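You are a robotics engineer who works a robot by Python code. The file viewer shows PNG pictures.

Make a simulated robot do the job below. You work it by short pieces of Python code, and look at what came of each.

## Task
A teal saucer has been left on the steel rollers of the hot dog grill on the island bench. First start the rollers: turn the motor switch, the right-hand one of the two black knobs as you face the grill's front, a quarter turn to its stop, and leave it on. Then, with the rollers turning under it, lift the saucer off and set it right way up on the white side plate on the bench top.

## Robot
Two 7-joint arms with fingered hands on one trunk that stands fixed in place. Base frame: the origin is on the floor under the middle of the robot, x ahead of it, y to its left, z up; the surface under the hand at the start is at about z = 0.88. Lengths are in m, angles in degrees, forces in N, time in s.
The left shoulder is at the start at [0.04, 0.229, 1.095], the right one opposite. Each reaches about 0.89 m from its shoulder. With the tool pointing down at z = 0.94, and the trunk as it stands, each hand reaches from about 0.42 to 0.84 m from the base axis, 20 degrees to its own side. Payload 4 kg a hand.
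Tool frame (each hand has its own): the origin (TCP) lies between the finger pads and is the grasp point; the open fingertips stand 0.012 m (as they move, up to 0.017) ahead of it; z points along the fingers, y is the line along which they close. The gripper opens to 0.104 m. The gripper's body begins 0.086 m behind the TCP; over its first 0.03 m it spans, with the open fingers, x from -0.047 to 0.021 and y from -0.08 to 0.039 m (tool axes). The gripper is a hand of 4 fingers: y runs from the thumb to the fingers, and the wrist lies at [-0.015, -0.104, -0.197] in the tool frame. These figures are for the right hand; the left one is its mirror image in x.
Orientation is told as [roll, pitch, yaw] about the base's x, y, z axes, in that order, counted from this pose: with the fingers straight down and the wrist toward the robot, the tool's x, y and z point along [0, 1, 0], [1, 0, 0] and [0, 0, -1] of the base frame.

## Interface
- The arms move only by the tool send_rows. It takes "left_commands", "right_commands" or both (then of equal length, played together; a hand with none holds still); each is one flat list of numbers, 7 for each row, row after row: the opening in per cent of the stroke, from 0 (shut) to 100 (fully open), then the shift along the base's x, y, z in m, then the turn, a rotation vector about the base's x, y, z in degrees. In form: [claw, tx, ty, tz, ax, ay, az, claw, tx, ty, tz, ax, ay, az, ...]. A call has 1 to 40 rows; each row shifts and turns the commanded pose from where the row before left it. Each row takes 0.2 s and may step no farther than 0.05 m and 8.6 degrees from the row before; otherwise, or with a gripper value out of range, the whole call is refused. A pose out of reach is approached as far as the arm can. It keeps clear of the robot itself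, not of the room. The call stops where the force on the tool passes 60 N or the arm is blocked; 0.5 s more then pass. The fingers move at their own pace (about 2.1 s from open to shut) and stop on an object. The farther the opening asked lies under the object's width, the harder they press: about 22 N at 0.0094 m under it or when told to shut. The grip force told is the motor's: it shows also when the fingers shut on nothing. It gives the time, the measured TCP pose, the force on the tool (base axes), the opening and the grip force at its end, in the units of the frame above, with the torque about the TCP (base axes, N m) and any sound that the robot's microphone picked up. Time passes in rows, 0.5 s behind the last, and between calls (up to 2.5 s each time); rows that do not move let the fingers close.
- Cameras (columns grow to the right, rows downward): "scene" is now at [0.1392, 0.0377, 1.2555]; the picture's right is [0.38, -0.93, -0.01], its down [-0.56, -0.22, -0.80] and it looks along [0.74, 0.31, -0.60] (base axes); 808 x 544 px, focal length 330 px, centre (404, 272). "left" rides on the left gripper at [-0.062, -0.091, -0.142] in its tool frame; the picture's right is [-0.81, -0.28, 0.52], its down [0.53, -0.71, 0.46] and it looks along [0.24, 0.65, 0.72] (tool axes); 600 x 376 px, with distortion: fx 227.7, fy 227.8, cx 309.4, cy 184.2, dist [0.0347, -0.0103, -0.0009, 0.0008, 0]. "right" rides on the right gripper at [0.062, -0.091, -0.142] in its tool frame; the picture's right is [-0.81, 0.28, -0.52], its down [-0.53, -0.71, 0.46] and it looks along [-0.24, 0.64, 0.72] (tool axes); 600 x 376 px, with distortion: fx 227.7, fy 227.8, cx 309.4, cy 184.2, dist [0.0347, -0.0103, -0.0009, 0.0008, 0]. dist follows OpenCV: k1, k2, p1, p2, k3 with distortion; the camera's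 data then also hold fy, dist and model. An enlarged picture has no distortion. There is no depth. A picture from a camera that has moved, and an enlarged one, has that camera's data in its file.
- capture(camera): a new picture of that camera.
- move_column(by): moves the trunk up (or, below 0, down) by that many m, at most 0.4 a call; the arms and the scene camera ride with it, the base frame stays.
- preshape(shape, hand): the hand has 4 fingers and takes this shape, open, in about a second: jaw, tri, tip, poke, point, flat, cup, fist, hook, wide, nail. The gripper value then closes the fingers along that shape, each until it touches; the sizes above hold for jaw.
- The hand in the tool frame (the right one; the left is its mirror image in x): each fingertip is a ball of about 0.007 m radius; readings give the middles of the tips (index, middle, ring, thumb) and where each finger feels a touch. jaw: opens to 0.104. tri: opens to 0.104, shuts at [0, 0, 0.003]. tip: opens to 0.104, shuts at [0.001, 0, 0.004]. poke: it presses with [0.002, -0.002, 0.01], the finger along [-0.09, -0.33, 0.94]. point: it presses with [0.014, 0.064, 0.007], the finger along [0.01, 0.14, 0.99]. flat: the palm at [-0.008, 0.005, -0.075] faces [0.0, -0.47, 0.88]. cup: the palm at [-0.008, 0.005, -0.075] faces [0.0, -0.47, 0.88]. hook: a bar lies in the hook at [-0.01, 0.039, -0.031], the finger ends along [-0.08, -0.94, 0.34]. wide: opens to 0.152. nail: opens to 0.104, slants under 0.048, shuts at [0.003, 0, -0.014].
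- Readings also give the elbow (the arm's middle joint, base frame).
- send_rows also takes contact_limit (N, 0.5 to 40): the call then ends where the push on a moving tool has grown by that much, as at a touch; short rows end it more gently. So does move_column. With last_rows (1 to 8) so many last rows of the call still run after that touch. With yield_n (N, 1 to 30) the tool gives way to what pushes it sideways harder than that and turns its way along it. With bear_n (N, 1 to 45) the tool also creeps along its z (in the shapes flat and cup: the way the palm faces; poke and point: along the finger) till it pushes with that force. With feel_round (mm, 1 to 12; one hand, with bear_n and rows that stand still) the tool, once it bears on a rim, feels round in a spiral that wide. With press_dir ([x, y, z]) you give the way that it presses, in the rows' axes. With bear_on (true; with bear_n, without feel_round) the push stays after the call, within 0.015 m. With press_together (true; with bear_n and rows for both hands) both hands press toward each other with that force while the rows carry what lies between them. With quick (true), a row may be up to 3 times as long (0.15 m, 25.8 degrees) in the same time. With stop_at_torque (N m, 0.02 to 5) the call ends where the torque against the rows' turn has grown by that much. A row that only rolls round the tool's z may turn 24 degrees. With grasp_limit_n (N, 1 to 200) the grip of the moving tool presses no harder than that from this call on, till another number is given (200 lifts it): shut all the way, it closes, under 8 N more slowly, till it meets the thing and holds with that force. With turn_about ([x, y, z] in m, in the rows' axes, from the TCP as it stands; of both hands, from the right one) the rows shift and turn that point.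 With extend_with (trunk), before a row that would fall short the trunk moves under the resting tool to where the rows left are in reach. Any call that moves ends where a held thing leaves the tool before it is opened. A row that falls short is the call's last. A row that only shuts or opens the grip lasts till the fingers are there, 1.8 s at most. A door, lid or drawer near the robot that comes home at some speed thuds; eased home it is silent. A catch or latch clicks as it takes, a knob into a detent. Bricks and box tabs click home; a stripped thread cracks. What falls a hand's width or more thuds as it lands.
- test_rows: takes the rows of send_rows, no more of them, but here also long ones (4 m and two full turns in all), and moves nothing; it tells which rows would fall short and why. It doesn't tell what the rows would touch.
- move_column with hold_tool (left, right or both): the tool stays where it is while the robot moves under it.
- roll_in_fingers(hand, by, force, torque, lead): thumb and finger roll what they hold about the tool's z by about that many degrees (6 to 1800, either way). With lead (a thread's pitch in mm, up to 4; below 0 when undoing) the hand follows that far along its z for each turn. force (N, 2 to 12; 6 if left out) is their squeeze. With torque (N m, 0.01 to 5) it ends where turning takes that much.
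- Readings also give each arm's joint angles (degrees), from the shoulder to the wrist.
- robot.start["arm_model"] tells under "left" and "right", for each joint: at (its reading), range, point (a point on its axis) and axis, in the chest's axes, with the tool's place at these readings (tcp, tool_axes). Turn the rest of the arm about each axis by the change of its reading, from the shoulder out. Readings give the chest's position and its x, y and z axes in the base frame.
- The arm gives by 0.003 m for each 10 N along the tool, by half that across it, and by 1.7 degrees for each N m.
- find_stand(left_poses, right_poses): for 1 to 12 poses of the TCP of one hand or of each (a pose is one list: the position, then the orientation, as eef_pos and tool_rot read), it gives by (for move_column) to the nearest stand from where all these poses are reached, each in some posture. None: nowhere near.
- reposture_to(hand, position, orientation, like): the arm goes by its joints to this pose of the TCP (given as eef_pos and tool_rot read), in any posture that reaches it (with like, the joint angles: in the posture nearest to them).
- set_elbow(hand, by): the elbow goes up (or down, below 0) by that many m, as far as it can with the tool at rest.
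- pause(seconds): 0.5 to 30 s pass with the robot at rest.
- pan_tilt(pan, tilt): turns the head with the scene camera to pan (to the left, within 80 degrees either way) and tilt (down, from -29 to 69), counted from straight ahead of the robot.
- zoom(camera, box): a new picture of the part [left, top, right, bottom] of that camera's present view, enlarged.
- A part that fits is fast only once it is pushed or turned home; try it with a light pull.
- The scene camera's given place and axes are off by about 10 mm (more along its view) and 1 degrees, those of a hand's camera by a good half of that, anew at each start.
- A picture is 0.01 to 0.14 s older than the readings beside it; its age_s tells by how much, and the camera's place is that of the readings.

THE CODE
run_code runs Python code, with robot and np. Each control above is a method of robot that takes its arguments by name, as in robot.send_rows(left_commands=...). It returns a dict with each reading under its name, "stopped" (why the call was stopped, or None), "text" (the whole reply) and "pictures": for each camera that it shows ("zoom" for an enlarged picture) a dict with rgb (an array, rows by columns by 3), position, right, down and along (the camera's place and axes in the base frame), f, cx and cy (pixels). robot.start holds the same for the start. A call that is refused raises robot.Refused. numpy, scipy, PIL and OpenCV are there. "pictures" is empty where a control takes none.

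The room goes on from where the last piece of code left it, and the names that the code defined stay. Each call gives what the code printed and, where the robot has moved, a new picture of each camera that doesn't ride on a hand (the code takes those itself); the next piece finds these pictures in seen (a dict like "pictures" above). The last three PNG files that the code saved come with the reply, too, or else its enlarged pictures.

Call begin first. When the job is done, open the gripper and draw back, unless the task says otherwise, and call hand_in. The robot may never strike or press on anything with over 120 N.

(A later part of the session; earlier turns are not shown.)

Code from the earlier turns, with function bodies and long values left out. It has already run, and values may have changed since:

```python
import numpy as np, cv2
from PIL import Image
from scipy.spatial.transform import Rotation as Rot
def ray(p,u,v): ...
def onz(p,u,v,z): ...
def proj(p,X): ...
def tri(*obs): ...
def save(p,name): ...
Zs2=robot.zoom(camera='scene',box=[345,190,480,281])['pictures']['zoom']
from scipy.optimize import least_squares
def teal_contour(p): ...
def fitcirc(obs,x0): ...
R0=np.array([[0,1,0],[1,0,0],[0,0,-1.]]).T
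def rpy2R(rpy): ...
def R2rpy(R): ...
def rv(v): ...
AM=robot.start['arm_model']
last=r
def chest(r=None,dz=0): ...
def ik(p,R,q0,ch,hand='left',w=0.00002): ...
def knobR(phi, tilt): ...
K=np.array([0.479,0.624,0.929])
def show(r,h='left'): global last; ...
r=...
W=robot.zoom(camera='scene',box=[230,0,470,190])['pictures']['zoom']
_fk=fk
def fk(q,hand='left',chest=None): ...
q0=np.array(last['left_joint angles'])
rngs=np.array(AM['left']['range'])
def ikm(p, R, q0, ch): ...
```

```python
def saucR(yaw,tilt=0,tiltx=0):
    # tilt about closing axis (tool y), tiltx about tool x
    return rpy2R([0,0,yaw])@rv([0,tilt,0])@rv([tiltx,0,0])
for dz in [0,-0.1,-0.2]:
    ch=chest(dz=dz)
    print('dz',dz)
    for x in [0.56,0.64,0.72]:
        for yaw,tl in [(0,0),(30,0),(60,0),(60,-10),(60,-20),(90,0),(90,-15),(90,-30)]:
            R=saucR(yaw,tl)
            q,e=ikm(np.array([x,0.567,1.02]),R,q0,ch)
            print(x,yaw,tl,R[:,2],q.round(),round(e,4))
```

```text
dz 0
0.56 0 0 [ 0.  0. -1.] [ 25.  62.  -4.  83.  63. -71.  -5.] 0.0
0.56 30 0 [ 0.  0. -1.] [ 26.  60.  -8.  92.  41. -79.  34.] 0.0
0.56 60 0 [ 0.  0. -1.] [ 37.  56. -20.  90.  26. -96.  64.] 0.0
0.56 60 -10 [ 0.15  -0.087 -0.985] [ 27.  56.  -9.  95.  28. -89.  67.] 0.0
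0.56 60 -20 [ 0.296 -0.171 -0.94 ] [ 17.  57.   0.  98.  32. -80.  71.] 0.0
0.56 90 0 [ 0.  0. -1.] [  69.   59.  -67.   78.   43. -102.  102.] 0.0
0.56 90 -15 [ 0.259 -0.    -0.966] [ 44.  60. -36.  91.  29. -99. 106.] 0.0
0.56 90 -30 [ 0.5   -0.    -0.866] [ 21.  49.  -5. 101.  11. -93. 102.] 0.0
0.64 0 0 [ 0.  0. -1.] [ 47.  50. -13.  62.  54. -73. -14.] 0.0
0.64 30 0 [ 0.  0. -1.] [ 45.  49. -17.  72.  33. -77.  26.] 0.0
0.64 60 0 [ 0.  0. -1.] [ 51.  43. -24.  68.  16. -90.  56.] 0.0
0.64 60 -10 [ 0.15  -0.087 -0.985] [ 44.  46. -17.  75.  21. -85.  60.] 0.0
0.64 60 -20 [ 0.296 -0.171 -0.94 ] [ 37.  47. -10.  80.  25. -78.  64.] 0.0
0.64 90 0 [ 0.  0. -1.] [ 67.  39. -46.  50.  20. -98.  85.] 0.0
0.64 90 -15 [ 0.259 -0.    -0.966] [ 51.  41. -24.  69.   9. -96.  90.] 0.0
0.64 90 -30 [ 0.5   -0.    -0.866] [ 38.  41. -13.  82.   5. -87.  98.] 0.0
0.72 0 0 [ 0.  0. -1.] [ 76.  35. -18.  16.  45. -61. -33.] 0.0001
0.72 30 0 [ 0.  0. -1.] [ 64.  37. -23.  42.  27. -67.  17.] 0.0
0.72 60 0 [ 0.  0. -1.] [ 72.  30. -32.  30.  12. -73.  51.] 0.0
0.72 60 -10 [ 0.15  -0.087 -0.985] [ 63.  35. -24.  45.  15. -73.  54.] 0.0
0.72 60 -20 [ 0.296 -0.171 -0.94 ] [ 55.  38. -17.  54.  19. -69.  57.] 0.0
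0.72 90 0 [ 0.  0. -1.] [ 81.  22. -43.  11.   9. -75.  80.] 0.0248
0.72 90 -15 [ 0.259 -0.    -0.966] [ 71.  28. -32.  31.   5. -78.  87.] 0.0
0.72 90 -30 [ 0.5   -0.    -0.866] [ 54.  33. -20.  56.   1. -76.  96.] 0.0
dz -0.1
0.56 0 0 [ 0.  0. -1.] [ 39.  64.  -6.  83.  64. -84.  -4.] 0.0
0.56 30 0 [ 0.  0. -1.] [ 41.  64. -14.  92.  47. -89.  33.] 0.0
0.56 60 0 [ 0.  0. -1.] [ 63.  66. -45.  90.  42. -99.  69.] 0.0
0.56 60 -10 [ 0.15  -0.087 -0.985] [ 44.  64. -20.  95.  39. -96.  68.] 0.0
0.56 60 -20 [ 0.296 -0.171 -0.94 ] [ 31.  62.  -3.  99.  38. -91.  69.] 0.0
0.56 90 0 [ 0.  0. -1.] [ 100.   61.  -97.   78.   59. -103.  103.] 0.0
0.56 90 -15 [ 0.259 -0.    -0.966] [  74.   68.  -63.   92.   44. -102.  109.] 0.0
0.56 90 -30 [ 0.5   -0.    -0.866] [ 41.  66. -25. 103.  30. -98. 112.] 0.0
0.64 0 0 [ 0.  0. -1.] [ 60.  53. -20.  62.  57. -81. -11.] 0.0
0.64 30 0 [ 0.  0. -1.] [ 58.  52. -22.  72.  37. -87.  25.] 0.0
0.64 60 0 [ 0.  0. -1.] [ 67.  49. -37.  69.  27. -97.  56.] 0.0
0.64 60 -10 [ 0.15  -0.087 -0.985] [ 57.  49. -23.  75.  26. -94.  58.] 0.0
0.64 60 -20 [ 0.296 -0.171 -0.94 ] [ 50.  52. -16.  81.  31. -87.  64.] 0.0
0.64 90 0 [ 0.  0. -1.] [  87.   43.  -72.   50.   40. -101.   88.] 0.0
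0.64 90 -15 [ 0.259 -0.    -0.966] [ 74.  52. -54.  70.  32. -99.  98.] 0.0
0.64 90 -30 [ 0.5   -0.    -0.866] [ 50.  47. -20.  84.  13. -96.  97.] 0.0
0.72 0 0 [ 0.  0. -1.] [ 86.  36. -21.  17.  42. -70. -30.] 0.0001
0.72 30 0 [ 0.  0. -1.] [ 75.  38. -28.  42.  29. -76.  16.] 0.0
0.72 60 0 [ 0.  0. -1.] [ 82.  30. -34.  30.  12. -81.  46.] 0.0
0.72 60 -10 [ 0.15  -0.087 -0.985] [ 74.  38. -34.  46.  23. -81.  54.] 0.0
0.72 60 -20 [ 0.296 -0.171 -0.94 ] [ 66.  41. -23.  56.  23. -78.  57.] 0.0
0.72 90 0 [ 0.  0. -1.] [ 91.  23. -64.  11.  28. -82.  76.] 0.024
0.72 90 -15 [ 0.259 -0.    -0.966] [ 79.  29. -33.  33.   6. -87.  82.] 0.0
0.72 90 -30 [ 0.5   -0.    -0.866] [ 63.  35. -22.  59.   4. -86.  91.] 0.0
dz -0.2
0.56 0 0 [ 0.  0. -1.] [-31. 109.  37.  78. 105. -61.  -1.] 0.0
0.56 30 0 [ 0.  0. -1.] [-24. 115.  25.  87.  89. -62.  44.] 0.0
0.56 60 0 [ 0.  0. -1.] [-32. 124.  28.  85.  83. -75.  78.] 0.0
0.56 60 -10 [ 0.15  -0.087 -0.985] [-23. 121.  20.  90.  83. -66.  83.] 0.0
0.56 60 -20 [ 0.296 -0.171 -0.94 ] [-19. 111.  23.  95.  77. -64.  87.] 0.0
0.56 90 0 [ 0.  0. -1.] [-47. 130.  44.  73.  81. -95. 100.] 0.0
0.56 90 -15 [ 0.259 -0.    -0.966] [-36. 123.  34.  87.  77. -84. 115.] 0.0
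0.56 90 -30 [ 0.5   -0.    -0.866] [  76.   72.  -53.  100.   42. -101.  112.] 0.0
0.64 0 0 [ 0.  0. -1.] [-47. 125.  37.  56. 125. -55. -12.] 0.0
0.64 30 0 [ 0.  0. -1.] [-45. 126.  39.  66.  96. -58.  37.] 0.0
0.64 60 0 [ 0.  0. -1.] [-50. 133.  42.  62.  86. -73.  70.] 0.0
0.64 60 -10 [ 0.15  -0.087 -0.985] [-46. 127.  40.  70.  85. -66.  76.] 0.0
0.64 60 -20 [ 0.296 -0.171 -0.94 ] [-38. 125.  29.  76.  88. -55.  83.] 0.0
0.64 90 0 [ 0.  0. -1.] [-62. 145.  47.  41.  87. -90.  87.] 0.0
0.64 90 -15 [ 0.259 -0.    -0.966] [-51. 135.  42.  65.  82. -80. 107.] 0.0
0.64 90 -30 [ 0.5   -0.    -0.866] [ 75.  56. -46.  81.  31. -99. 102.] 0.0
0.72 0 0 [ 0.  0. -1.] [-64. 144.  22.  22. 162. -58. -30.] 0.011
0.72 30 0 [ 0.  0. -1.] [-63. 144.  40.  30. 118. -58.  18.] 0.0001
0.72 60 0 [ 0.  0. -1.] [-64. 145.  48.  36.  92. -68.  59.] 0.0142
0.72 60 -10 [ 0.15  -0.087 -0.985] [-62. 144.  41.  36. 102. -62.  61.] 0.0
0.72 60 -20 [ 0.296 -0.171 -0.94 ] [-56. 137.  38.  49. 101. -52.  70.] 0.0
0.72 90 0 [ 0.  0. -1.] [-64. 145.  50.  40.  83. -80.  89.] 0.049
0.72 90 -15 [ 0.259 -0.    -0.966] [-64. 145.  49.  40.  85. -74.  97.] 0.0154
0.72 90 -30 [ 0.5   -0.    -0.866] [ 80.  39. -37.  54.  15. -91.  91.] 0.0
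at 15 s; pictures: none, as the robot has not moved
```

```python
robot.pan_tilt(pan=25,tilt=0)
save(robot.capture(camera='scene')['pictures']['scene'],'a.png')
robot.pan_tilt(pan=-35,tilt=20)
save(robot.capture(camera='scene')['pictures']['scene'],'b.png')
r=robot.pan_tilt(pan=45,tilt=36);show(r)
```

```text
t 19.9 stop None pos [0.366, 0.4134, 1.3306] rot [0.1, 0.0, 0.1] F [1.1, -0.1, -0.7] T [-0.01, -0.01, 0.02] open 0.0283 grip 0.1
    left_fingertips: [[-0.0005, 0.0221, 0.0036], [0.0091, -0.003, -0.0474], [0.0246, -0.0071, -0.0546], [0.0001, -0.0229, 0.0029]]
    left_joint angles: [10.3, 93.9, 39.6, 120.1, 99.0, -98.8, 32.9]
at 20 s; pictures: scene, a.png, b.png
```

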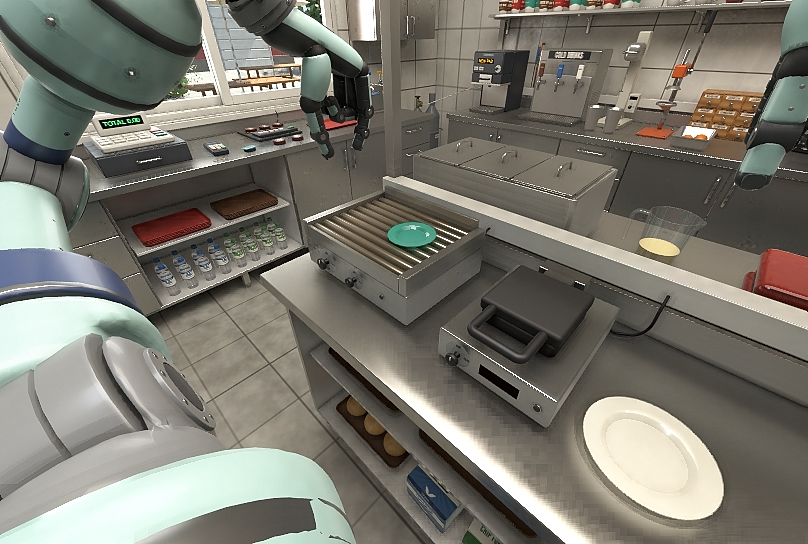

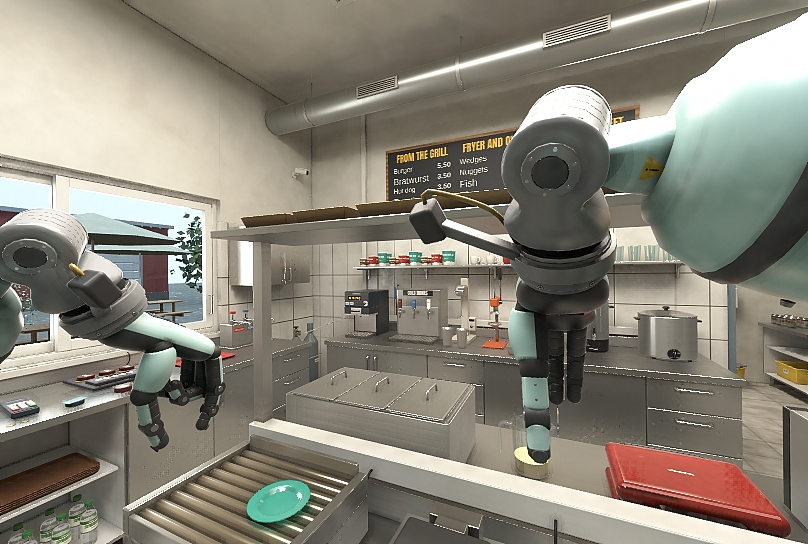

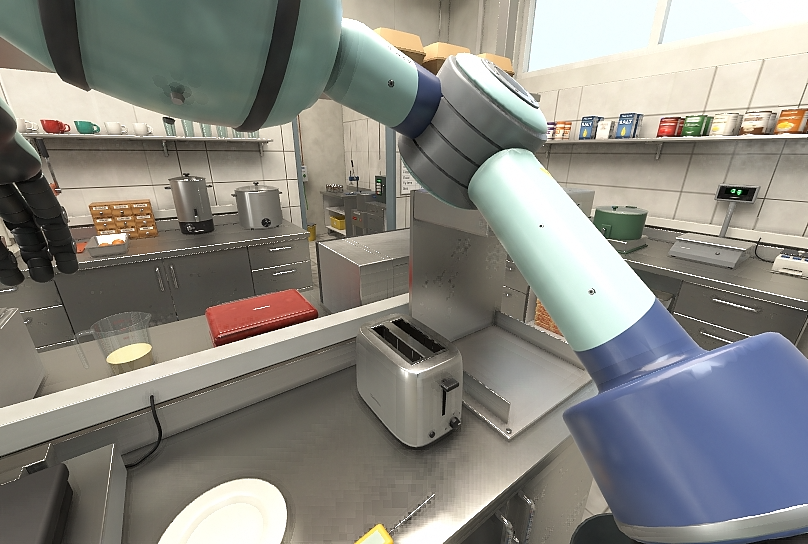

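```python
def pose(h='left',r=None):
    r=r or last
    return np.array(r[h+'_eef_pos']),rpy2R(r[h+'_tool_rot'])
def seg(p0,Ra,p1,Rb,claw,step=0.03,astep=6,n=None):
    d=np.array(p1)-p0;w=Rot.from_matrix(Rb@Ra.T).as_rotvec(degrees=True)
    if n is None: n=int(max(1,np.ceil(np.linalg.norm(d)/step),np.ceil(np.linalg.norm(w)/astep)))
    return [[claw,*(d/n),*(w/n)] for _ in range(n)]
def flat(rows): return [float(x) for r_ in rows for x in r_]
def path(wps,claw,h='left',step=0.03,astep=6):
    p,R=pose(h);rows=[]
    for wp in wps:
        p1,R1=wp[0],wp[1]
        if R1 is None: R1=R
        c=wp[2] if len(wp)>2 else claw
        rows+=seg(p,R,p1,R1,c,step,astep);p,R=np.array(p1,float),R1
    return rows
def go(wps,claw,h='left',step=0.03,astep=6,test=True,**kw):
    rows=path(wps,claw,h,step,astep)
    for i in range(0,len(rows),40):
        if test:
            t=robot.test_rows(**{h+'_commands':flat(rows[i:i+40])})['text']
            print('test:',t)
            if 'short' in t and 'no row' not in t.lower() and 'none' not in t.lower(): return None
        r=robot.send_rows(**{h+'_commands':flat(rows[i:i+40])},**kw);show(r,h)
        if r['stopped']: break
    return r
rows=path([([0.40,-0.33,1.37],rpy2R([0,0,-20]))],100,'right')
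print(robot.test_rows(right_commands=flat(rows)))
rows=path([([0.50,0.52,1.22],rpy2R([0,0,30])),([0.60,0.58,1.14],rpy2R([0,0,50]))],100,'left')
print(robot.test_rows(left_commands=flat(rows)))
```

```text
{'stopped': None, 'text': 'every row is in reach\nright fingertips at the last pose, as now bent (base frame): [[0.455, -0.345, 1.368], [0.45, -0.361, 1.367], [0.444, -0.377, 1.371], [0.343, -0.31, 1.368]]', 'every row is in reach': '', 'right fingertips at the last pose, as now bent (base frame)': [[0.455, -0.345, 1.368], [0.45, -0.361, 1.367], [0.444, -0.377, 1.371], [0.343, -0.31, 1.368]], 'pictures': {}}
{'stopped': None, 'text': 'every row is in reach\nleft fingertips at the last pose, as now bent (base frame): [[0.615, 0.596, 1.136], [0.592, 0.582, 1.187], [0.577, 0.59, 1.195], [0.586, 0.561, 1.137]]', 'every row is in reach': '', 'left fingertips at the last pose, as now bent (base frame)': [[0.615, 0.596, 1.136], [0.592, 0.582, 1.187], [0.577, 0.59, 1.195], [0.586, 0.561, 1.137]], 'pictures': {}}
at 20 s; pictures: scene
```

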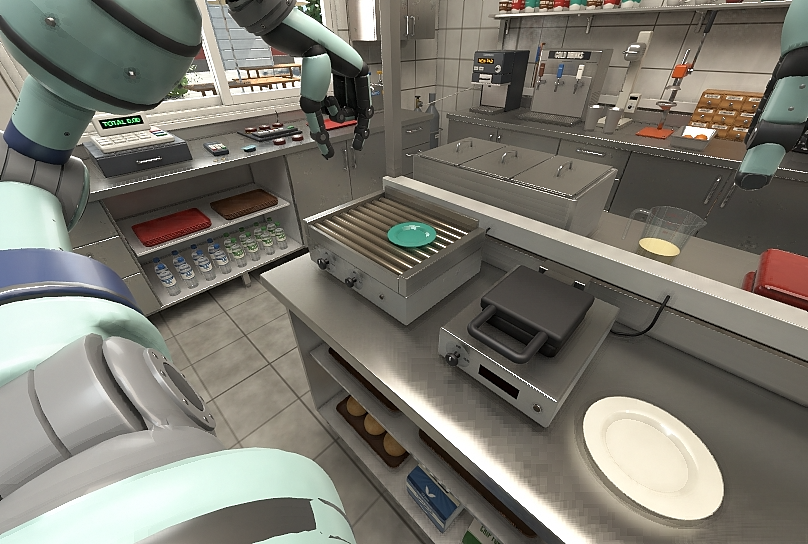

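```python
def go(wps,claw,h='left',step=0.03,astep=6,test=True,**kw):
    rows=path(wps,claw,h,step,astep)
    for i in range(0,len(rows),40):
        if test:
            t=robot.test_rows(**{h+'_commands':flat(rows[i:i+40])})['text']
            if 'every row is in reach' not in t:
                print('test:',t);return None
        r=robot.send_rows(**{h+'_commands':flat(rows[i:i+40])},**kw);show(r,h)
        if r['stopped']: break
    return r
def cap(c): return robot.capture(camera=c)['pictures'][c]
def zoom(c,box): return robot.zoom(camera=c,box=[int(b) for b in box])['pictures']['zoom']
def zoomat(c,X,half=67):
    p=cap(c);u,v=proj(p,X)[0];H,Wd=p['rgb'].shape[:2];hh=half*H/Wd
    u=np.clip(u,half,Wd-half);v=np.clip(v,hh,H-hh)
    return zoom(c,[u-half,v-hh,u+half,v+hh])
go([([0.40,-0.33,1.37],rpy2R([0,0,-20]))],100,'right')
r=robot.preshape(shape='wide',hand='left');show(r)
go([([0.50,0.52,1.22],rpy2R([0,0,30])),([0.60,0.60,1.12],rpy2R([0,0,50]))],92,'left')
L1=cap('left');save(L1,'a.png')
L1z=zoomat('left',[0.641,0.567,1.02],110);save(L1z,'b.png')
print({k:v for k,v in L1.items() if k!='rgb'})
```

```text
t 23.7 stop None pos [0.3992, -0.3294, 1.3694] rot [0.0, -0.1, -19.7] F [-0.2, 0.7, -0.6] T [-0.02, 0.0, 0.01] open 0.1034 grip 0.0
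    left_fingertips: [[-0.0005, 0.0221, 0.0036], [0.0091, -0.003, -0.0474], [0.0246, -0.0071, -0.0546], [0.0001, -0.0229, 0.0029]]
    left_joint angles: [10.3, 93.4, 39.6, 120.5, 98.7, -98.9, 33.1]
    right joints allow a turn about the tool's z of: [90.0, -50.0]
t 24.6 stop None pos [0.3661, 0.4131, 1.3303] rot [0.1, 0.0, 0.1] F [0.3, -0.9, 0.9] T [0.03, 0.01, 0.01] open 0.1488 grip 0.1
    left_fingertips: [[-0.0059, 0.0822, -0.0127], [0.0105, 0.082, -0.012], [0.0284, 0.079, -0.0148], [0.0016, -0.0821, -0.0138]]
    left_joint angles: [10.3, 93.4, 39.6, 120.5, 98.7, -98.9, 33.0]
t 27.7 stop None pos [0.6015, 0.5981, 1.1191] rot [0.4, 0.0, 49.5] F [0.5, 0.6, -0.4] T [0.02, 0.01, -0.01] open 0.1395 grip 0.0
    left_fingertips: [[-0.0066, 0.0775, -0.0082], [0.0108, 0.0769, -0.0081], [0.0285, 0.0778, -0.0121], [-0.0001, -0.0783, -0.0096]]
    left_joint angles: [-44.8, 122.0, 26.7, 77.1, 81.9, -54.9, 68.1]
    left joints allow a turn about the tool's z of: [80.0, -60.0]
{'position': array([0.593, 0.488, 1.262]), 'right': array([ 0.436, -0.733, -0.522]), 'down': array([-0.871, -0.196, -0.452]), 'along': array([ 0.229,  0.651, -0.724]), 'f': 227.7, 'cx': 309.4, 'cy': 184.2, 'fy': 227.8, 'dist': array([ 0.035, -0.01 , -0.001,  0.001,  0.   ]), 'model': 'radial', 'age_s': 0.047}
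at 28 s; pictures: scene, a.png, b.png
```

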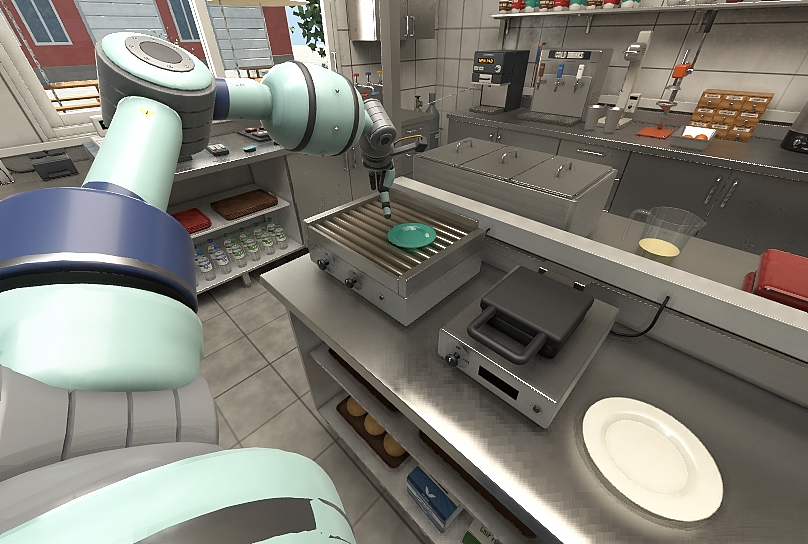

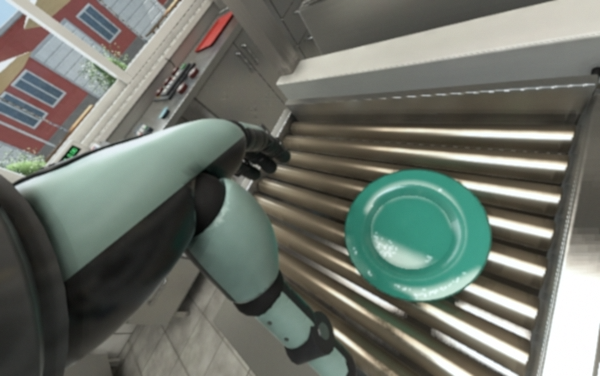

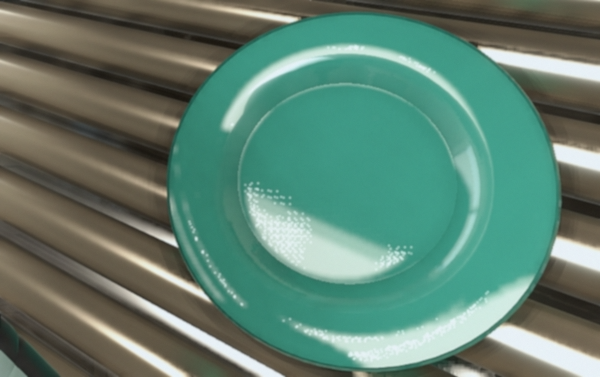

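```python
views=[(L1z,L1,pose())]
for P,rpy in [([0.60,0.66,1.10],[0,0,20]),([0.55,0.58,1.10],[0,-15,60]),([0.62,0.58,1.20],[0,0,75]),([0.58,0.66,1.16],[0,-20,-10])]:
    r=go([(P,rpy2R(rpy))],92)
    if r is None: continue
    a=cap('left');b=zoomat('left',[0.641,0.567,1.02],110)
    views.append((b,a,pose()))
im=np.vstack([np.hstack([v[1]['rgb'],v[0]['rgb'][:376]]) for v in views[1:]])
Image.fromarray(im).save('a.png')
```

```text
t 29.9 stop None pos [0.6009, 0.6611, 1.1012] rot [-0.3, -0.2, 20.4] F [0.3, 0.3, -0.1] T [-0.01, 0.06, 0.01] open 0.1395 grip 0.0
    left_fingertips: [[-0.0066, 0.0775, -0.0082], [0.0108, 0.0769, -0.0081], [0.0285, 0.0778, -0.0121], [-0.0001, -0.0783, -0.0096]]
    left_joint angles: [-56.5, 113.5, 40.3, 59.7, 105.6, -43.5, 9.1]
    left joints allow a turn about the tool's z of: [20.0, -70.0]
t 32.2 stop None pos [0.5496, 0.5806, 1.0982] rot [-0.2, -15.1, 60.3] F [0.0, -0.1, -0.8] T [-0.01, -0.03, 0.02] open 0.1395 grip 0.0
    left_fingertips: [[-0.0066, 0.0775, -0.0082], [0.0108, 0.0769, -0.0081], [0.0285, 0.0778, -0.0121], [-0.0001, -0.0783, -0.0096]]
    left_joint angles: [-35.8, 118.0, 16.3, 102.2, 51.4, -67.3, 106.5]
    left joints allow a turn about the tool's z of: [60.0, -100.0]
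t 33.9 stop None pos [0.6194, 0.5801, 1.2021] rot [0.4, 0.4, 74.7] F [-0.1, 0.4, -0.4] T [-0.02, 0.0, -0.03] open 0.1395 grip 0.0
    left_fingertips: [[-0.0066, 0.0775, -0.0082], [0.0108, 0.0769, -0.0081], [0.0285, 0.0778, -0.0121], [-0.0001, -0.0783, -0.0096]]
    left_joint angles: [-47.5, 134.8, 31.7, 63.0, 90.1, -75.4, 82.3]
    left joints allow a turn about the tool's z of: [100.0, -30.0]
t 37.3 stop None pos [0.5807, 0.6599, 1.1595] rot [-0.7, -20.3, -10.0] F [0.3, 0.0, 0.3] T [-0.02, -0.01, -0.01] open 0.1395 grip 0.1
    left_fingertips: [[-0.0066, 0.0775, -0.0082], [0.0108, 0.0769, -0.0081], [0.0285, 0.0778, -0.0121], [-0.0001, -0.0783, -0.0096]]
    left_joint angles: [-53.7, 100.0, 51.0, 61.0, 136.5, -43.9, -48.5]
    left joints allow a turn about the tool's z of: [20.0, -20.0]
at 37 s; pictures: scene, a.png
```

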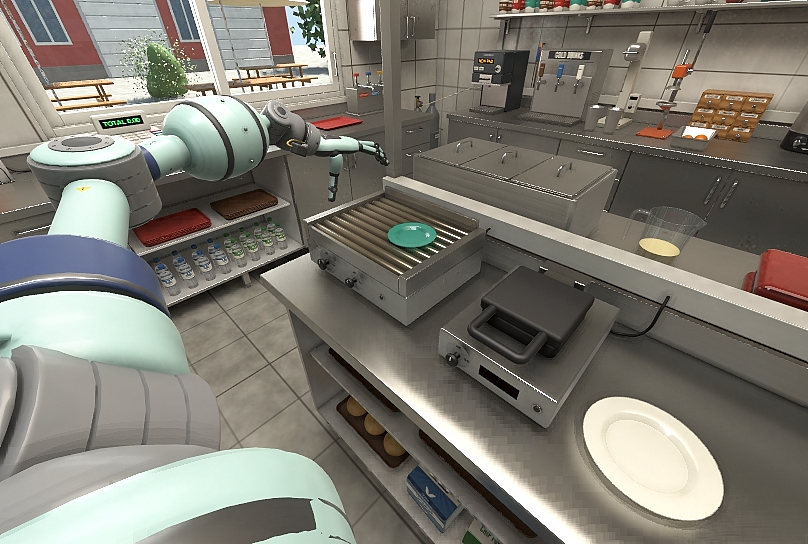

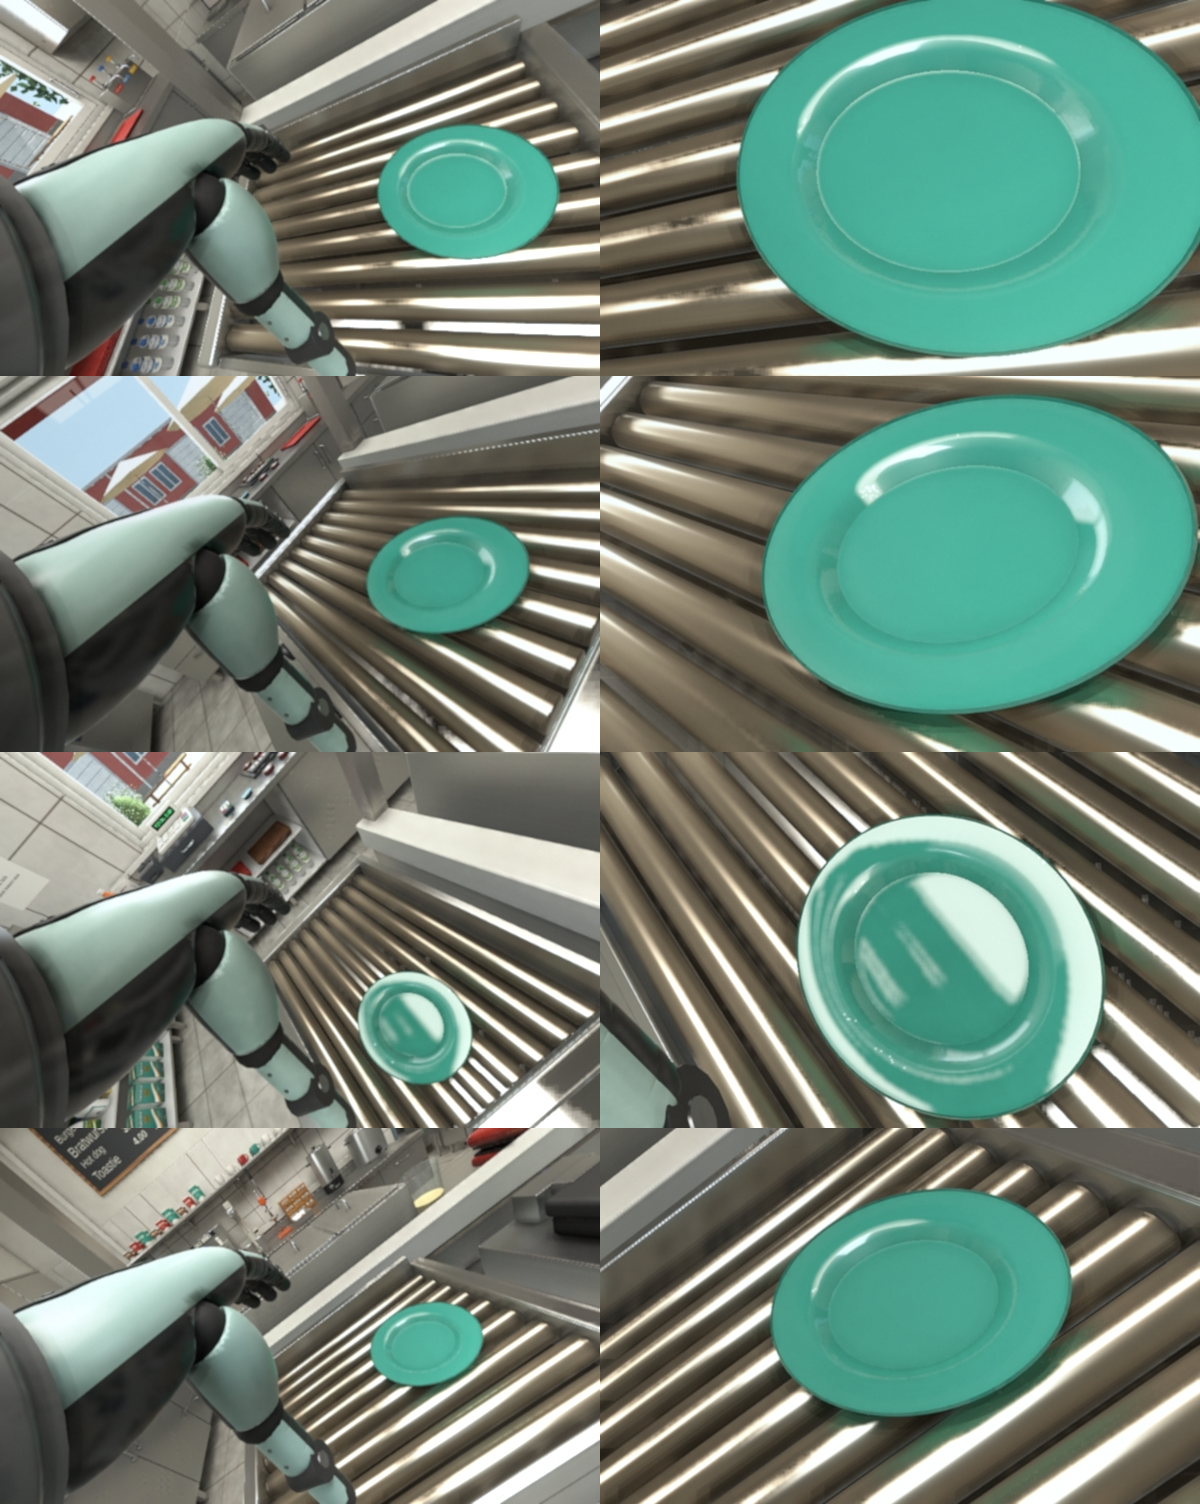

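```python
def rim_pts(p,near=None,thr=0.11,n=80):
    a=p['rgb'].astype(float);a=cv2.GaussianBlur(a,(0,0),0.8)
    s=((a[...,1]+a[...,2])/2-a[...,0])/(a.mean(2)+15)
    m=((s>thr*2)|((s>0.03)&(a[...,1]>200)&(a[...,1]-a[...,0]>10))).astype(np.uint8)
    m=cv2.morphologyEx(m,cv2.MORPH_OPEN,np.ones((3,3)))
    cs,_=cv2.findContours(m,cv2.RETR_EXTERNAL,cv2.CHAIN_APPROX_NONE)
    if near is None: c=max(cs,key=cv2.contourArea)
    else:
        cs=[c for c in cs if cv2.contourArea(c)>100]
        c=max(cs,key=lambda c:cv2.pointPolygonTest(c,(float(near[0]),float(near[1])),True))
    c=c[:,0].astype(float);H,Wd=m.shape
    c=c[(c[:,0]>1)&(c[:,0]<Wd-2)&(c[:,1]>1)&(c[:,1]<H-2)]
    return c[np.linspace(0,len(c)-1,n).astype(int)]
obs=[(v[0],rim_pts(v[0])) for v in views]
print(fitcirc(obs,[0.64,0.56,1.02,0.06]))
def camM(p): return np.c_[p['right'],p['down'],p['along']]
def corr(p,x,base=None):
    # x: rotvec(3, rad) and shift(3) in the axes of the un-zoomed camera
    B=camM(base if base is not None else p);Rw=B@Rot.from_rotvec(x[:3]).as_matrix()@B.T
    q=dict(p);q['position']=np.array(p['position'])+B@x[3:6]
    for k in ['right','down','along']: q[k]=Rw@np.array(p[k])
    return q
def rays(p,pts):
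    pts=np.asarray(pts,float)
    if p.get('dist') is not None:
        Kc=np.array([[p['f'],0,p['cx']],[0,p.get('fy',p['f']),p['cy']],[0,0,1]])
        xy=cv2.undistortPoints(pts[:,None],Kc,np.array(p['dist']))[:,0]
    else: xy=(pts-[p['cx'],p['cy']])/p['f']
    return np.c_[xy,np.ones(len(xy))]@camM(p).T
def planepts(p,pts,z):
    d=rays(p,pts);o=np.array(p['position']);return o+d*((z-o[2])/d[:,2])[:,None]
print([np.abs(np.array(v[0]['along'])-v[1]['along']).max() for v in views])
def res(x):
    out=[]
    for (p,pts),v in zip(obs,views):
        P=planepts(corr(p,x[4:],v[1]),pts,x[2])
        out.append((np.linalg.norm(P[:,:2]-x[:2],axis=1)-x[3])/0.001/3)
    return np.r_[np.concatenate(out),x[4:7]/0.008,x[7:10]/0.004]
s=least_squares(res,np.r_[0.64,0.56,1.02,0.06,np.zeros(6)],loss='soft_l1',f_scale=0.3)
np.set_printoptions(precision=4)
print(s.x,np.degrees(s.x[4:7]),np.median(np.abs(res(s.x)))*3)
XL=s.x[4:];SC=s.x[:4]
ims=[]
th=np.linspace(0,2*np.pi,60)
def circ(c): return np.c_[c[0]+c[3]*np.cos(th),c[1]+c[3]*np.sin(th),np.full(60,c[2])]
for (p,pts),v in zip(obs,views):
    im=p['rgb'].copy()
    for u in pts: cv2.circle(im,tuple(int(round(k)) for k in u),2,(255,0,0),-1)
    for u in proj(corr(p,XL,v[1]),circ(SC)): cv2.circle(im,tuple(int(round(k)) for k in u),1,(255,255,0),-1)
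    ims.append(im[:376])
im=Zs2['rgb'].copy()
for u in proj(Zs2,circ(SC)): cv2.circle(im,tuple(int(round(k)) for k in u),2,(255,255,0),-1)
ims.append(im[80:456,100:700])
Image.fromarray(np.vstack([np.hstack(ims[i:i+2]) for i in (0,2,4)])).save('a.png')
```

```text
(array([0.65 , 0.558, 1.027, 0.066]), np.float64(0.0015313774617385992))
[np.float64(0.0), np.float64(0.0), np.float64(0.0), np.float64(0.0), np.float64(0.0)]
[ 0.6511  0.5632  1.035   0.0597 -0.013   0.0075  0.016   0.0011 -0.0076  0.0195] [-0.7446  0.4315  0.9147] 0.7529247500447331
at 37 s; pictures: a.png
```

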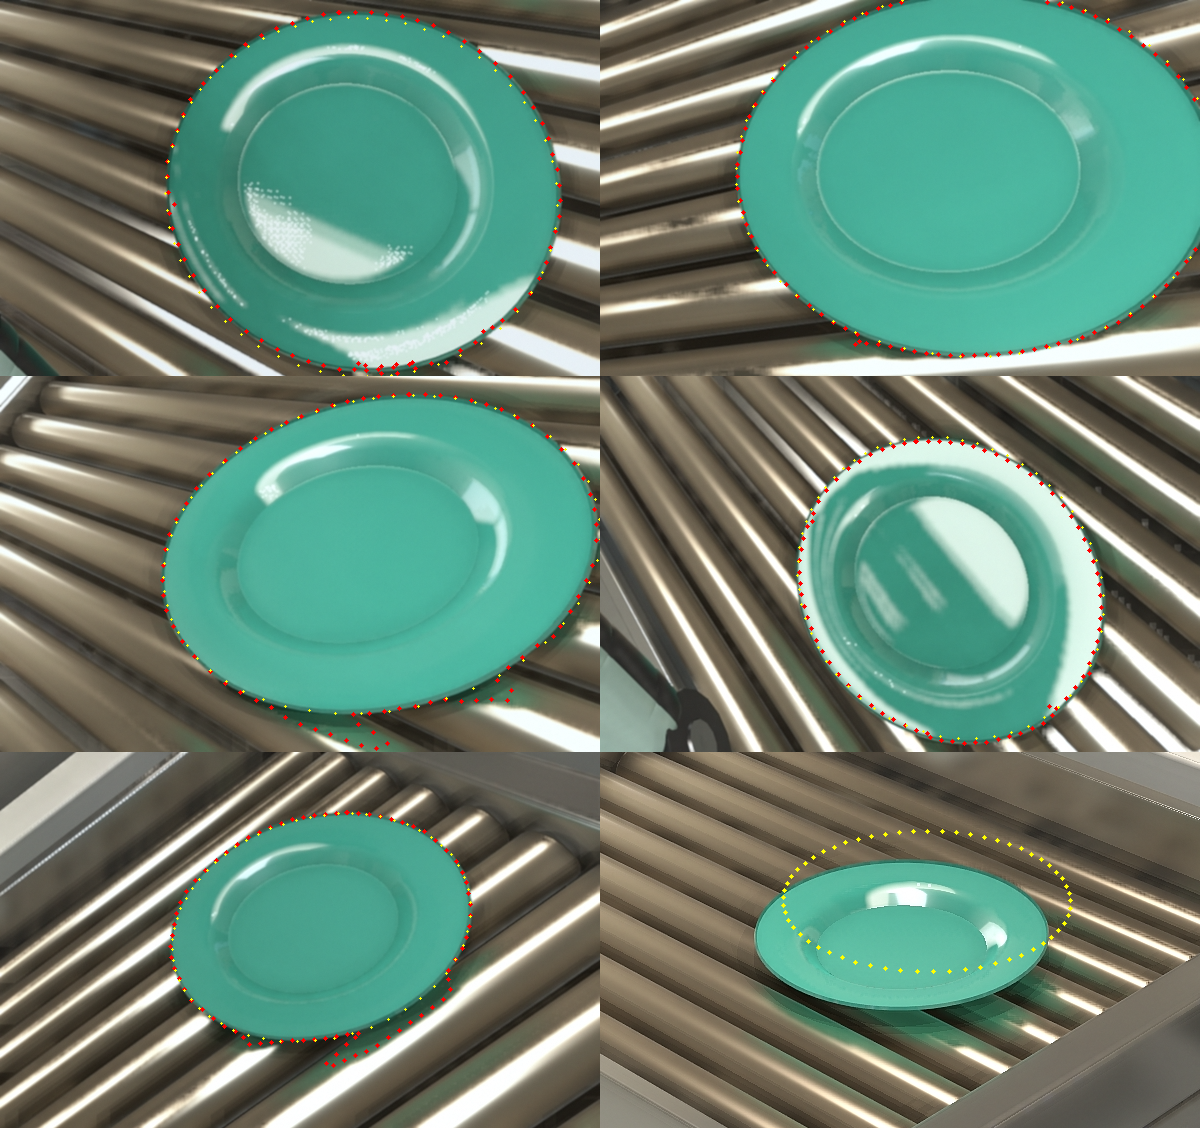

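```python
r=robot.preshape(shape='jaw',hand='left');show(r)
r=go([([0.57,0.70,1.10],rpy2R([0,0,40])),([0.57,0.70,1.055],rpy2R([0,0,70]))],0)
r=robot.send_rows(left_commands=[0,0,0,0,0,0,0]*3);show(r)
T1=zoomat('scene',[0.57,0.70,1.04]);save(T1,'a.png')
save(cap('left'),'b.png')
```

```text
t 38.2 stop None pos [0.5807, 0.6594, 1.1597] rot [-0.7, -20.3, -9.8] F [0.3, -0.7, -0.1] T [0.06, -0.04, -0.01] open 0.097 grip 0.0
    left_fingertips: [[-0.0062, 0.0588, 0.0034], [0.0105, 0.0598, 0.0041], [0.0273, 0.062, -0.0014], [0.0006, -0.0599, 0.0008]]
    left_joint angles: [-53.6, 100.0, 50.9, 61.1, 136.3, -43.9, -48.2]
t 42.4 stop None pos [0.5687, 0.6995, 1.0553] rot [0.7, 0.1, 69.8] F [0.4, 0.8, -0.6] T [0.0, -0.04, -0.03] open 0.0 grip 21.9
    left_fingertips: [[-0.0057, 0.0026, 0.0049], [0.0106, 0.0008, 0.0027], [0.0274, 0.0026, 0.0003], [-0.0005, -0.0046, 0.0017]]
    left_joint angles: [-53.3, 129.1, 8.4, 61.2, 98.9, -45.3, 75.5]
    left joints allow a turn about the tool's z of: [60.0, -20.0]
t 43.7 stop None pos [0.5694, 0.7002, 1.0555] rot [0.6, 0.1, 69.7] F [-0.3, -0.4, 0.5] T [-0.02, 0.0, 0.01] open 0.0 grip 22.1
    left_mean force: [-0.19, -0.14, -0.19]
    left_fingertips: [[-0.0082, 0.0026, 0.004], [0.0106, 0.0008, 0.0027], [0.0274, 0.0026, 0.0003], [0.0001, 0.0003, 0.0015]]
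    left_joint angles: [-53.4, 129.2, 8.5, 61.1, 98.9, -45.3, 75.5]
    left joints allow a turn about the tool's z of: [60.0, -20.0]
at 44 s; pictures: scene, a.png, b.png
```

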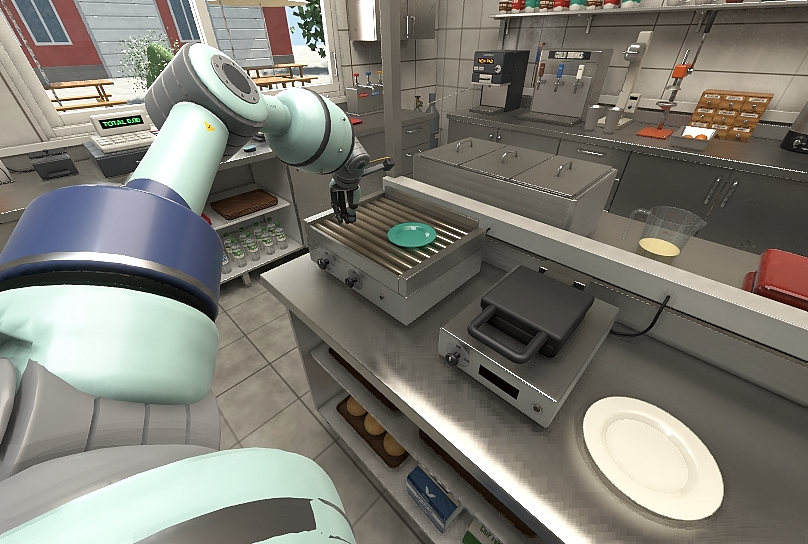

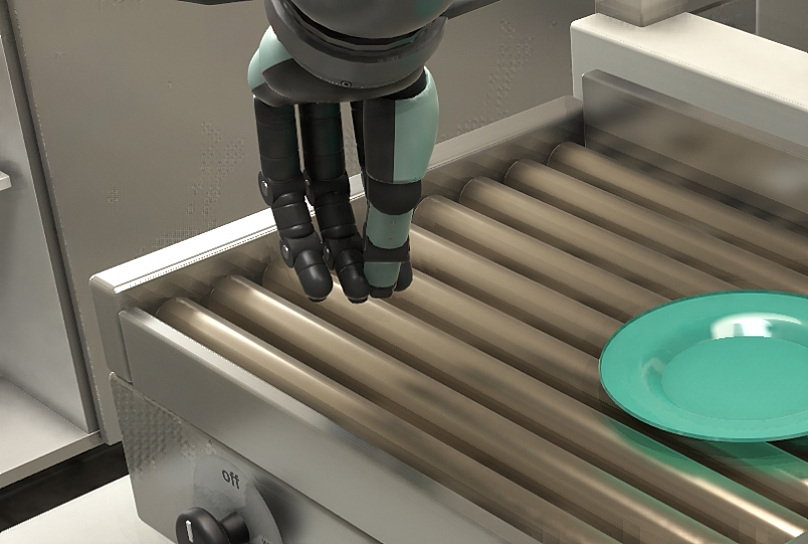

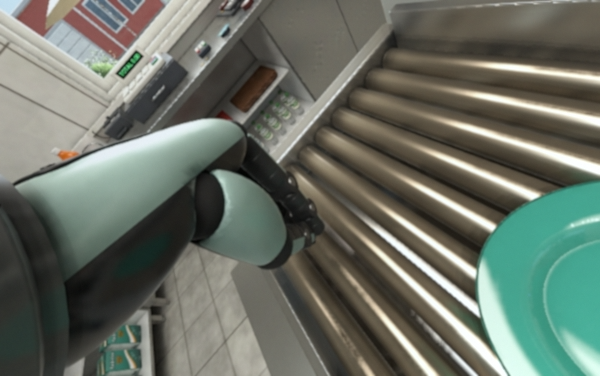

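```python
def tips(r=None,h='left'):
    r=r or last
    p,R=pose(h,r);return np.array(r[h+'_fingertips'])@R.T+p
def mark(p,X,name=None,rad=0.007,im=None,col=(255,255,0)):
    im=p['rgb'].copy() if im is None else im
    for x,u in zip(np.atleast_2d(X),proj(p,X)):
        rr=int(max(1,round(rad*p['f']/((x-p['position'])@p['along']))))
        cv2.circle(im,(int(round(u[0])),int(round(u[1]))),rr,col,1)
    if name: Image.fromarray(im).save(name)
    return im
r=robot.send_rows(left_commands=[15,0,0,0,0,0,0]*4);show(r)
touch=[]
for dx in [0,0.008]:
    if dx: r=robot.send_rows(left_commands=[15,dx,0,0,0,0,0]);show(r)
    r=robot.send_rows(left_commands=[15,0,0,-0.003,0,0,0]*(20 if not dx else 10),contact_limit=2.5);show(r)
    print(tips());touch.append(r)
    if not dx:
        T2=zoomat('scene',[0.57,0.70,1.02]);T2tips=tips();mark(T2,tips(),'a.png')
        L2=zoom('left',[240,170,380,258]);L2b=cap('left');mark(L2,tips(),'b.png')
    r=robot.send_rows(left_commands=[15,0,0,0.012,0,0,0]);show(r)
```

```text
t 45.3 stop None pos [0.5693, 0.7003, 1.0554] rot [0.6, 0.1, 69.8] F [-0.1, -0.6, 0.3] T [-0.01, 0.01, 0.0] open 0.0157 grip 0.0
    left_mean force: [-0.04, 0.22, 0.09]
    left_fingertips: [[-0.0057, 0.0149, 0.0043], [0.0113, 0.0142, 0.0028], [0.0273, 0.0148, -0.0003], [0.0007, -0.0162, 0.0037]]
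    left_joint angles: [-53.4, 129.2, 8.5, 61.1, 98.9, -45.3, 75.5]
    left joints allow a turn about the tool's z of: [60.0, -20.0]
t 47.9 stop stopped in row 10 (left hand): the force on the tool changed by as much as was asked; the commanded pose now lies on the row's line, as far along as the tool got pos [0.5688, 0.7004, 1.0289] rot [0.6, 0.2, 69.8] F [0.0, -0.3, 1.0] T [-0.02, 0.01, 0.04] open 0.0158 grip 0.1
    left_fingertips: [[-0.0057, 0.0149, 0.0043], [0.0113, 0.0142, 0.0028], [0.0273, 0.0148, -0.0003], [0.0007, -0.0162, 0.0037]]
    left_touch: [-, -, -, [-0.0009, -0.019, 0.0113]]
    left_joint angles: [-57.1, 129.3, 9.2, 60.4, 98.5, -43.0, 77.3]
    left joints allow a turn about the tool's z of: [50.0, -10.0]
    stopped in row 10 (left hand): the force on the tool changed by as much as was asked; the commanded pose now lies on the row's line, as far along as the tool got
[[0.5792 0.7124 1.0245]
 [0.5631 0.7176 1.0262]
 [0.5483 0.7237 1.0294]
 [0.5625 0.6854 1.0253]]
t 48.6 stop None pos [0.5684, 0.6997, 1.0415] rot [0.6, 0.1, 69.7] F [-0.1, 0.4, 0.7] T [0.0, -0.01, 0.0] open 0.0158 grip 0.0
    left_fingertips: [[-0.0057, 0.0149, 0.0043], [0.0113, 0.0142, 0.0028], [0.0273, 0.0148, -0.0003], [0.0007, -0.0162, 0.0037]]
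    left_joint angles: [-55.3, 129.0, 9.0, 60.9, 98.4, -44.1, 76.6]
    left joints allow a turn about the tool's z of: [50.0, -10.0]
t 49.1 stop None pos [0.5774, 0.7002, 1.0425] rot [0.7, 0.2, 69.8] F [-0.5, -0.2, -0.8] T [0.04, 0.01, -0.01] open 0.0158 grip 0.0
    left_fingertips: [[-0.0057, 0.0149, 0.0043], [0.0113, 0.0142, 0.0028], [0.0273, 0.0148, -0.0003], [0.0007, -0.0162, 0.0037]]
    left_joint angles: [-57.7, 129.8, 10.9, 57.9, 100.1, -44.7, 74.7]
    left joints allow a turn about the tool's z of: [50.0, -10.0]
t 50.9 stop stopped in row 6 (left hand): the force on the tool changed by as much as was asked; the commanded pose now lies on the row's line, as far along as the tool got pos [0.5781, 0.6999, 1.0293] rot [0.6, 0.1, 69.8] F [0.0, 0.6, 0.5] T [-0.01, 0.01, 0.0] open 0.0158 grip 0.1
    left_fingertips: [[-0.0057, 0.0149, 0.0043], [0.0113, 0.0142, 0.0028], [0.0273, 0.0148, -0.0003], [0.0007, -0.0162, 0.0037]]
    left_touch: [[-0.0104, 0.0157, 0.0118], -, -, -]
    left_joint angles: [-59.3, 129.9, 11.1, 57.9, 99.6, -43.5, 75.9]
    left joints allow a turn about the tool's z of: [40.0, -10.0]
    stopped in row 6 (left hand): the force on the tool changed by as much as was asked; the commanded pose now lies on the row's line, as far along as the tool got
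[[0.5885 0.7119 1.0249]
 [0.5724 0.7171 1.0266]
 [0.5576 0.7232 1.0299]
 [0.5718 0.6849 1.0256]]
t 51.6 stop None pos [0.578, 0.699, 1.0415] rot [0.6, 0.2, 69.8] F [0.2, -0.2, -0.9] T [0.03, 0.0, 0.04] open 0.0158 grip 0.0
    left_fingertips: [[-0.0057, 0.0149, 0.0043], [0.0113, 0.0142, 0.0028], [0.0273, 0.0148, -0.0003], [0.0007, -0.0162, 0.0037]]
    left_joint angles: [-57.8, 129.7, 11.2, 57.9, 99.8, -44.8, 74.9]
    left joints allow a turn about the tool's z of: [50.0, -10.0]
at 52 s; pictures: scene, a.png, b.png
```

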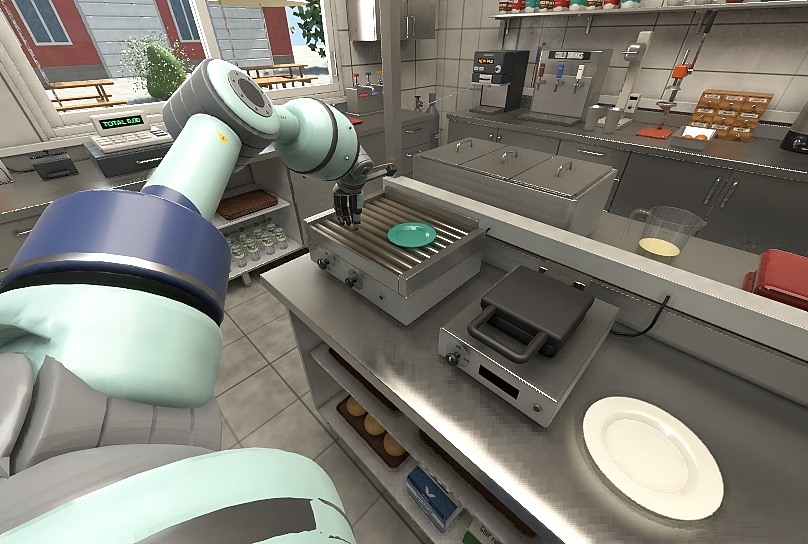

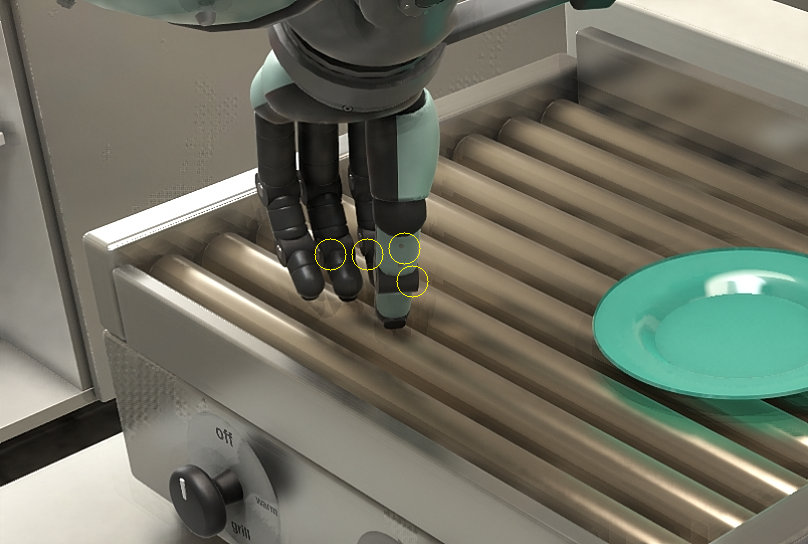

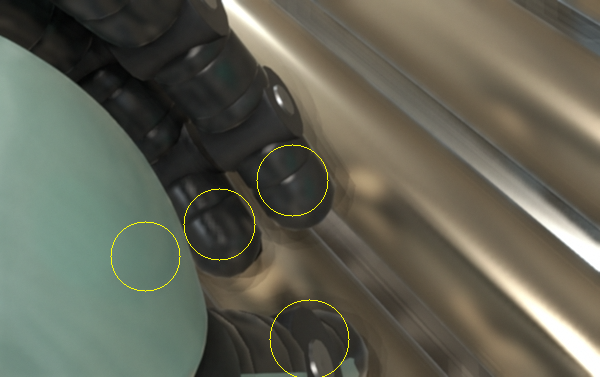

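```python
r=go([([0.55,0.68,1.12],rpy2R([0,0,65])),([0.45,0.60,1.17],rpy2R([0,0,45]))],40)
r=robot.preshape(shape='tip',hand='left');show(r)
print(R2rpy(knobR(-55,25)),R2rpy(knobR(35,25)))
r=go([([0.40,0.62,1.12],knobR(-55,35))],55)
```

```text
t 54.4 stop None pos [0.449, 0.6014, 1.1701] rot [-0.7, 0.0, 45.1] F [-0.4, -0.2, 0.2] T [0.0, -0.04, 0.02] open 0.0413 grip 0.1
    left_fingertips: [[-0.006, 0.0276, 0.0031], [0.0104, 0.0281, 0.0024], [0.0273, 0.0276, -0.0002], [0.0007, -0.0279, 0.0031]]
    left_joint angles: [8.5, 123.4, -21.9, 106.0, 84.8, -49.1, 65.7]
    left joints allow a turn about the tool's z of: [120.0, -150.0]
t 55.3 stop None pos [0.4492, 0.6014, 1.1697] rot [-0.5, -0.1, 45.3] F [-0.4, 0.3, -0.2] T [0.01, 0.01, 0.01] open 0.0916 grip 0.1
    left_fingertips: [[0.0003, 0.0577, 0.0022], [0.0093, -0.0036, -0.0442], [0.0238, -0.0073, -0.0518], [-0.0004, -0.0591, 0.002]]
    left_joint angles: [8.5, 123.4, -22.0, 106.0, 84.7, -49.1, 65.7]
[-65.  55.  90.] [-65. -35.  90.]
t 60.4 stop None pos [0.3995, 0.6188, 1.121] rot [-54.9, 54.7, 90.0] F [-0.1, -1.4, 0.0] T [0.0, -0.02, 0.01] open 0.0563 grip 0.0
    left_fingertips: [[0.0003, 0.0345, 0.0035], [0.0099, -0.0048, -0.0467], [0.025, -0.0078, -0.0546], [-0.0004, -0.0354, 0.0031]]
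    left_joint angles: [44.3, 121.1, -69.6, 105.6, 132.8, -27.4, 97.5]
    left joints allow a turn about the tool's z of: [50.0, -110.0]
at 60 s; pictures: scene
```

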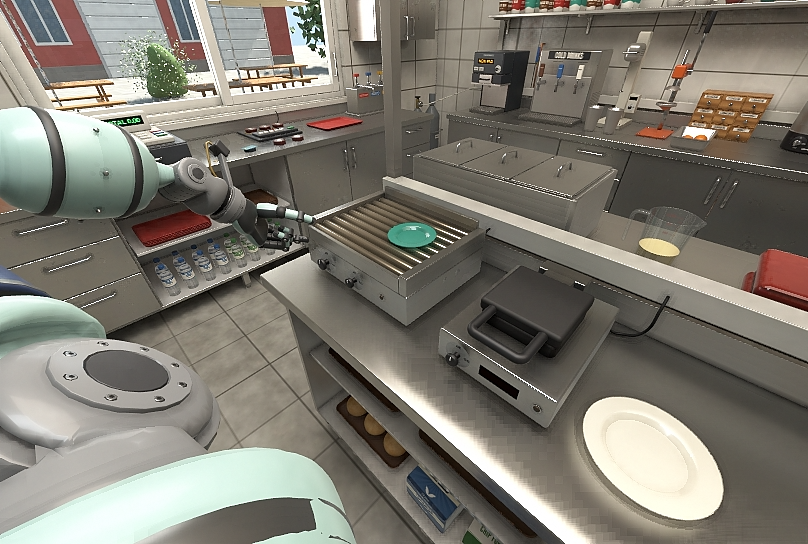

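```python
print(last['left_elbow'])
r=robot.set_elbow(hand='left',by=-0.3);show(r);print(r['left_elbow'])
```

```text
[-0.0603, 0.5405, 1.3924]
t 64.6 stop None pos [0.3993, 0.62, 1.1206] rot [-54.9, 54.6, 90.0] F [-0.6, -1.0, 0.0] T [-0.02, -0.01, 0.02] open 0.0563 grip 0.0
    left_fingertips: [[0.0003, 0.0345, 0.0035], [0.0099, -0.0048, -0.0467], [0.025, -0.0078, -0.0546], [-0.0004, -0.0354, 0.0031]]
    left_joint angles: [160.4, 128.9, -118.7, 105.6, 73.0, -90.3, 113.1]
[-0.0137, 0.5126, 1.0832]
at 65 s; pictures: scene
```

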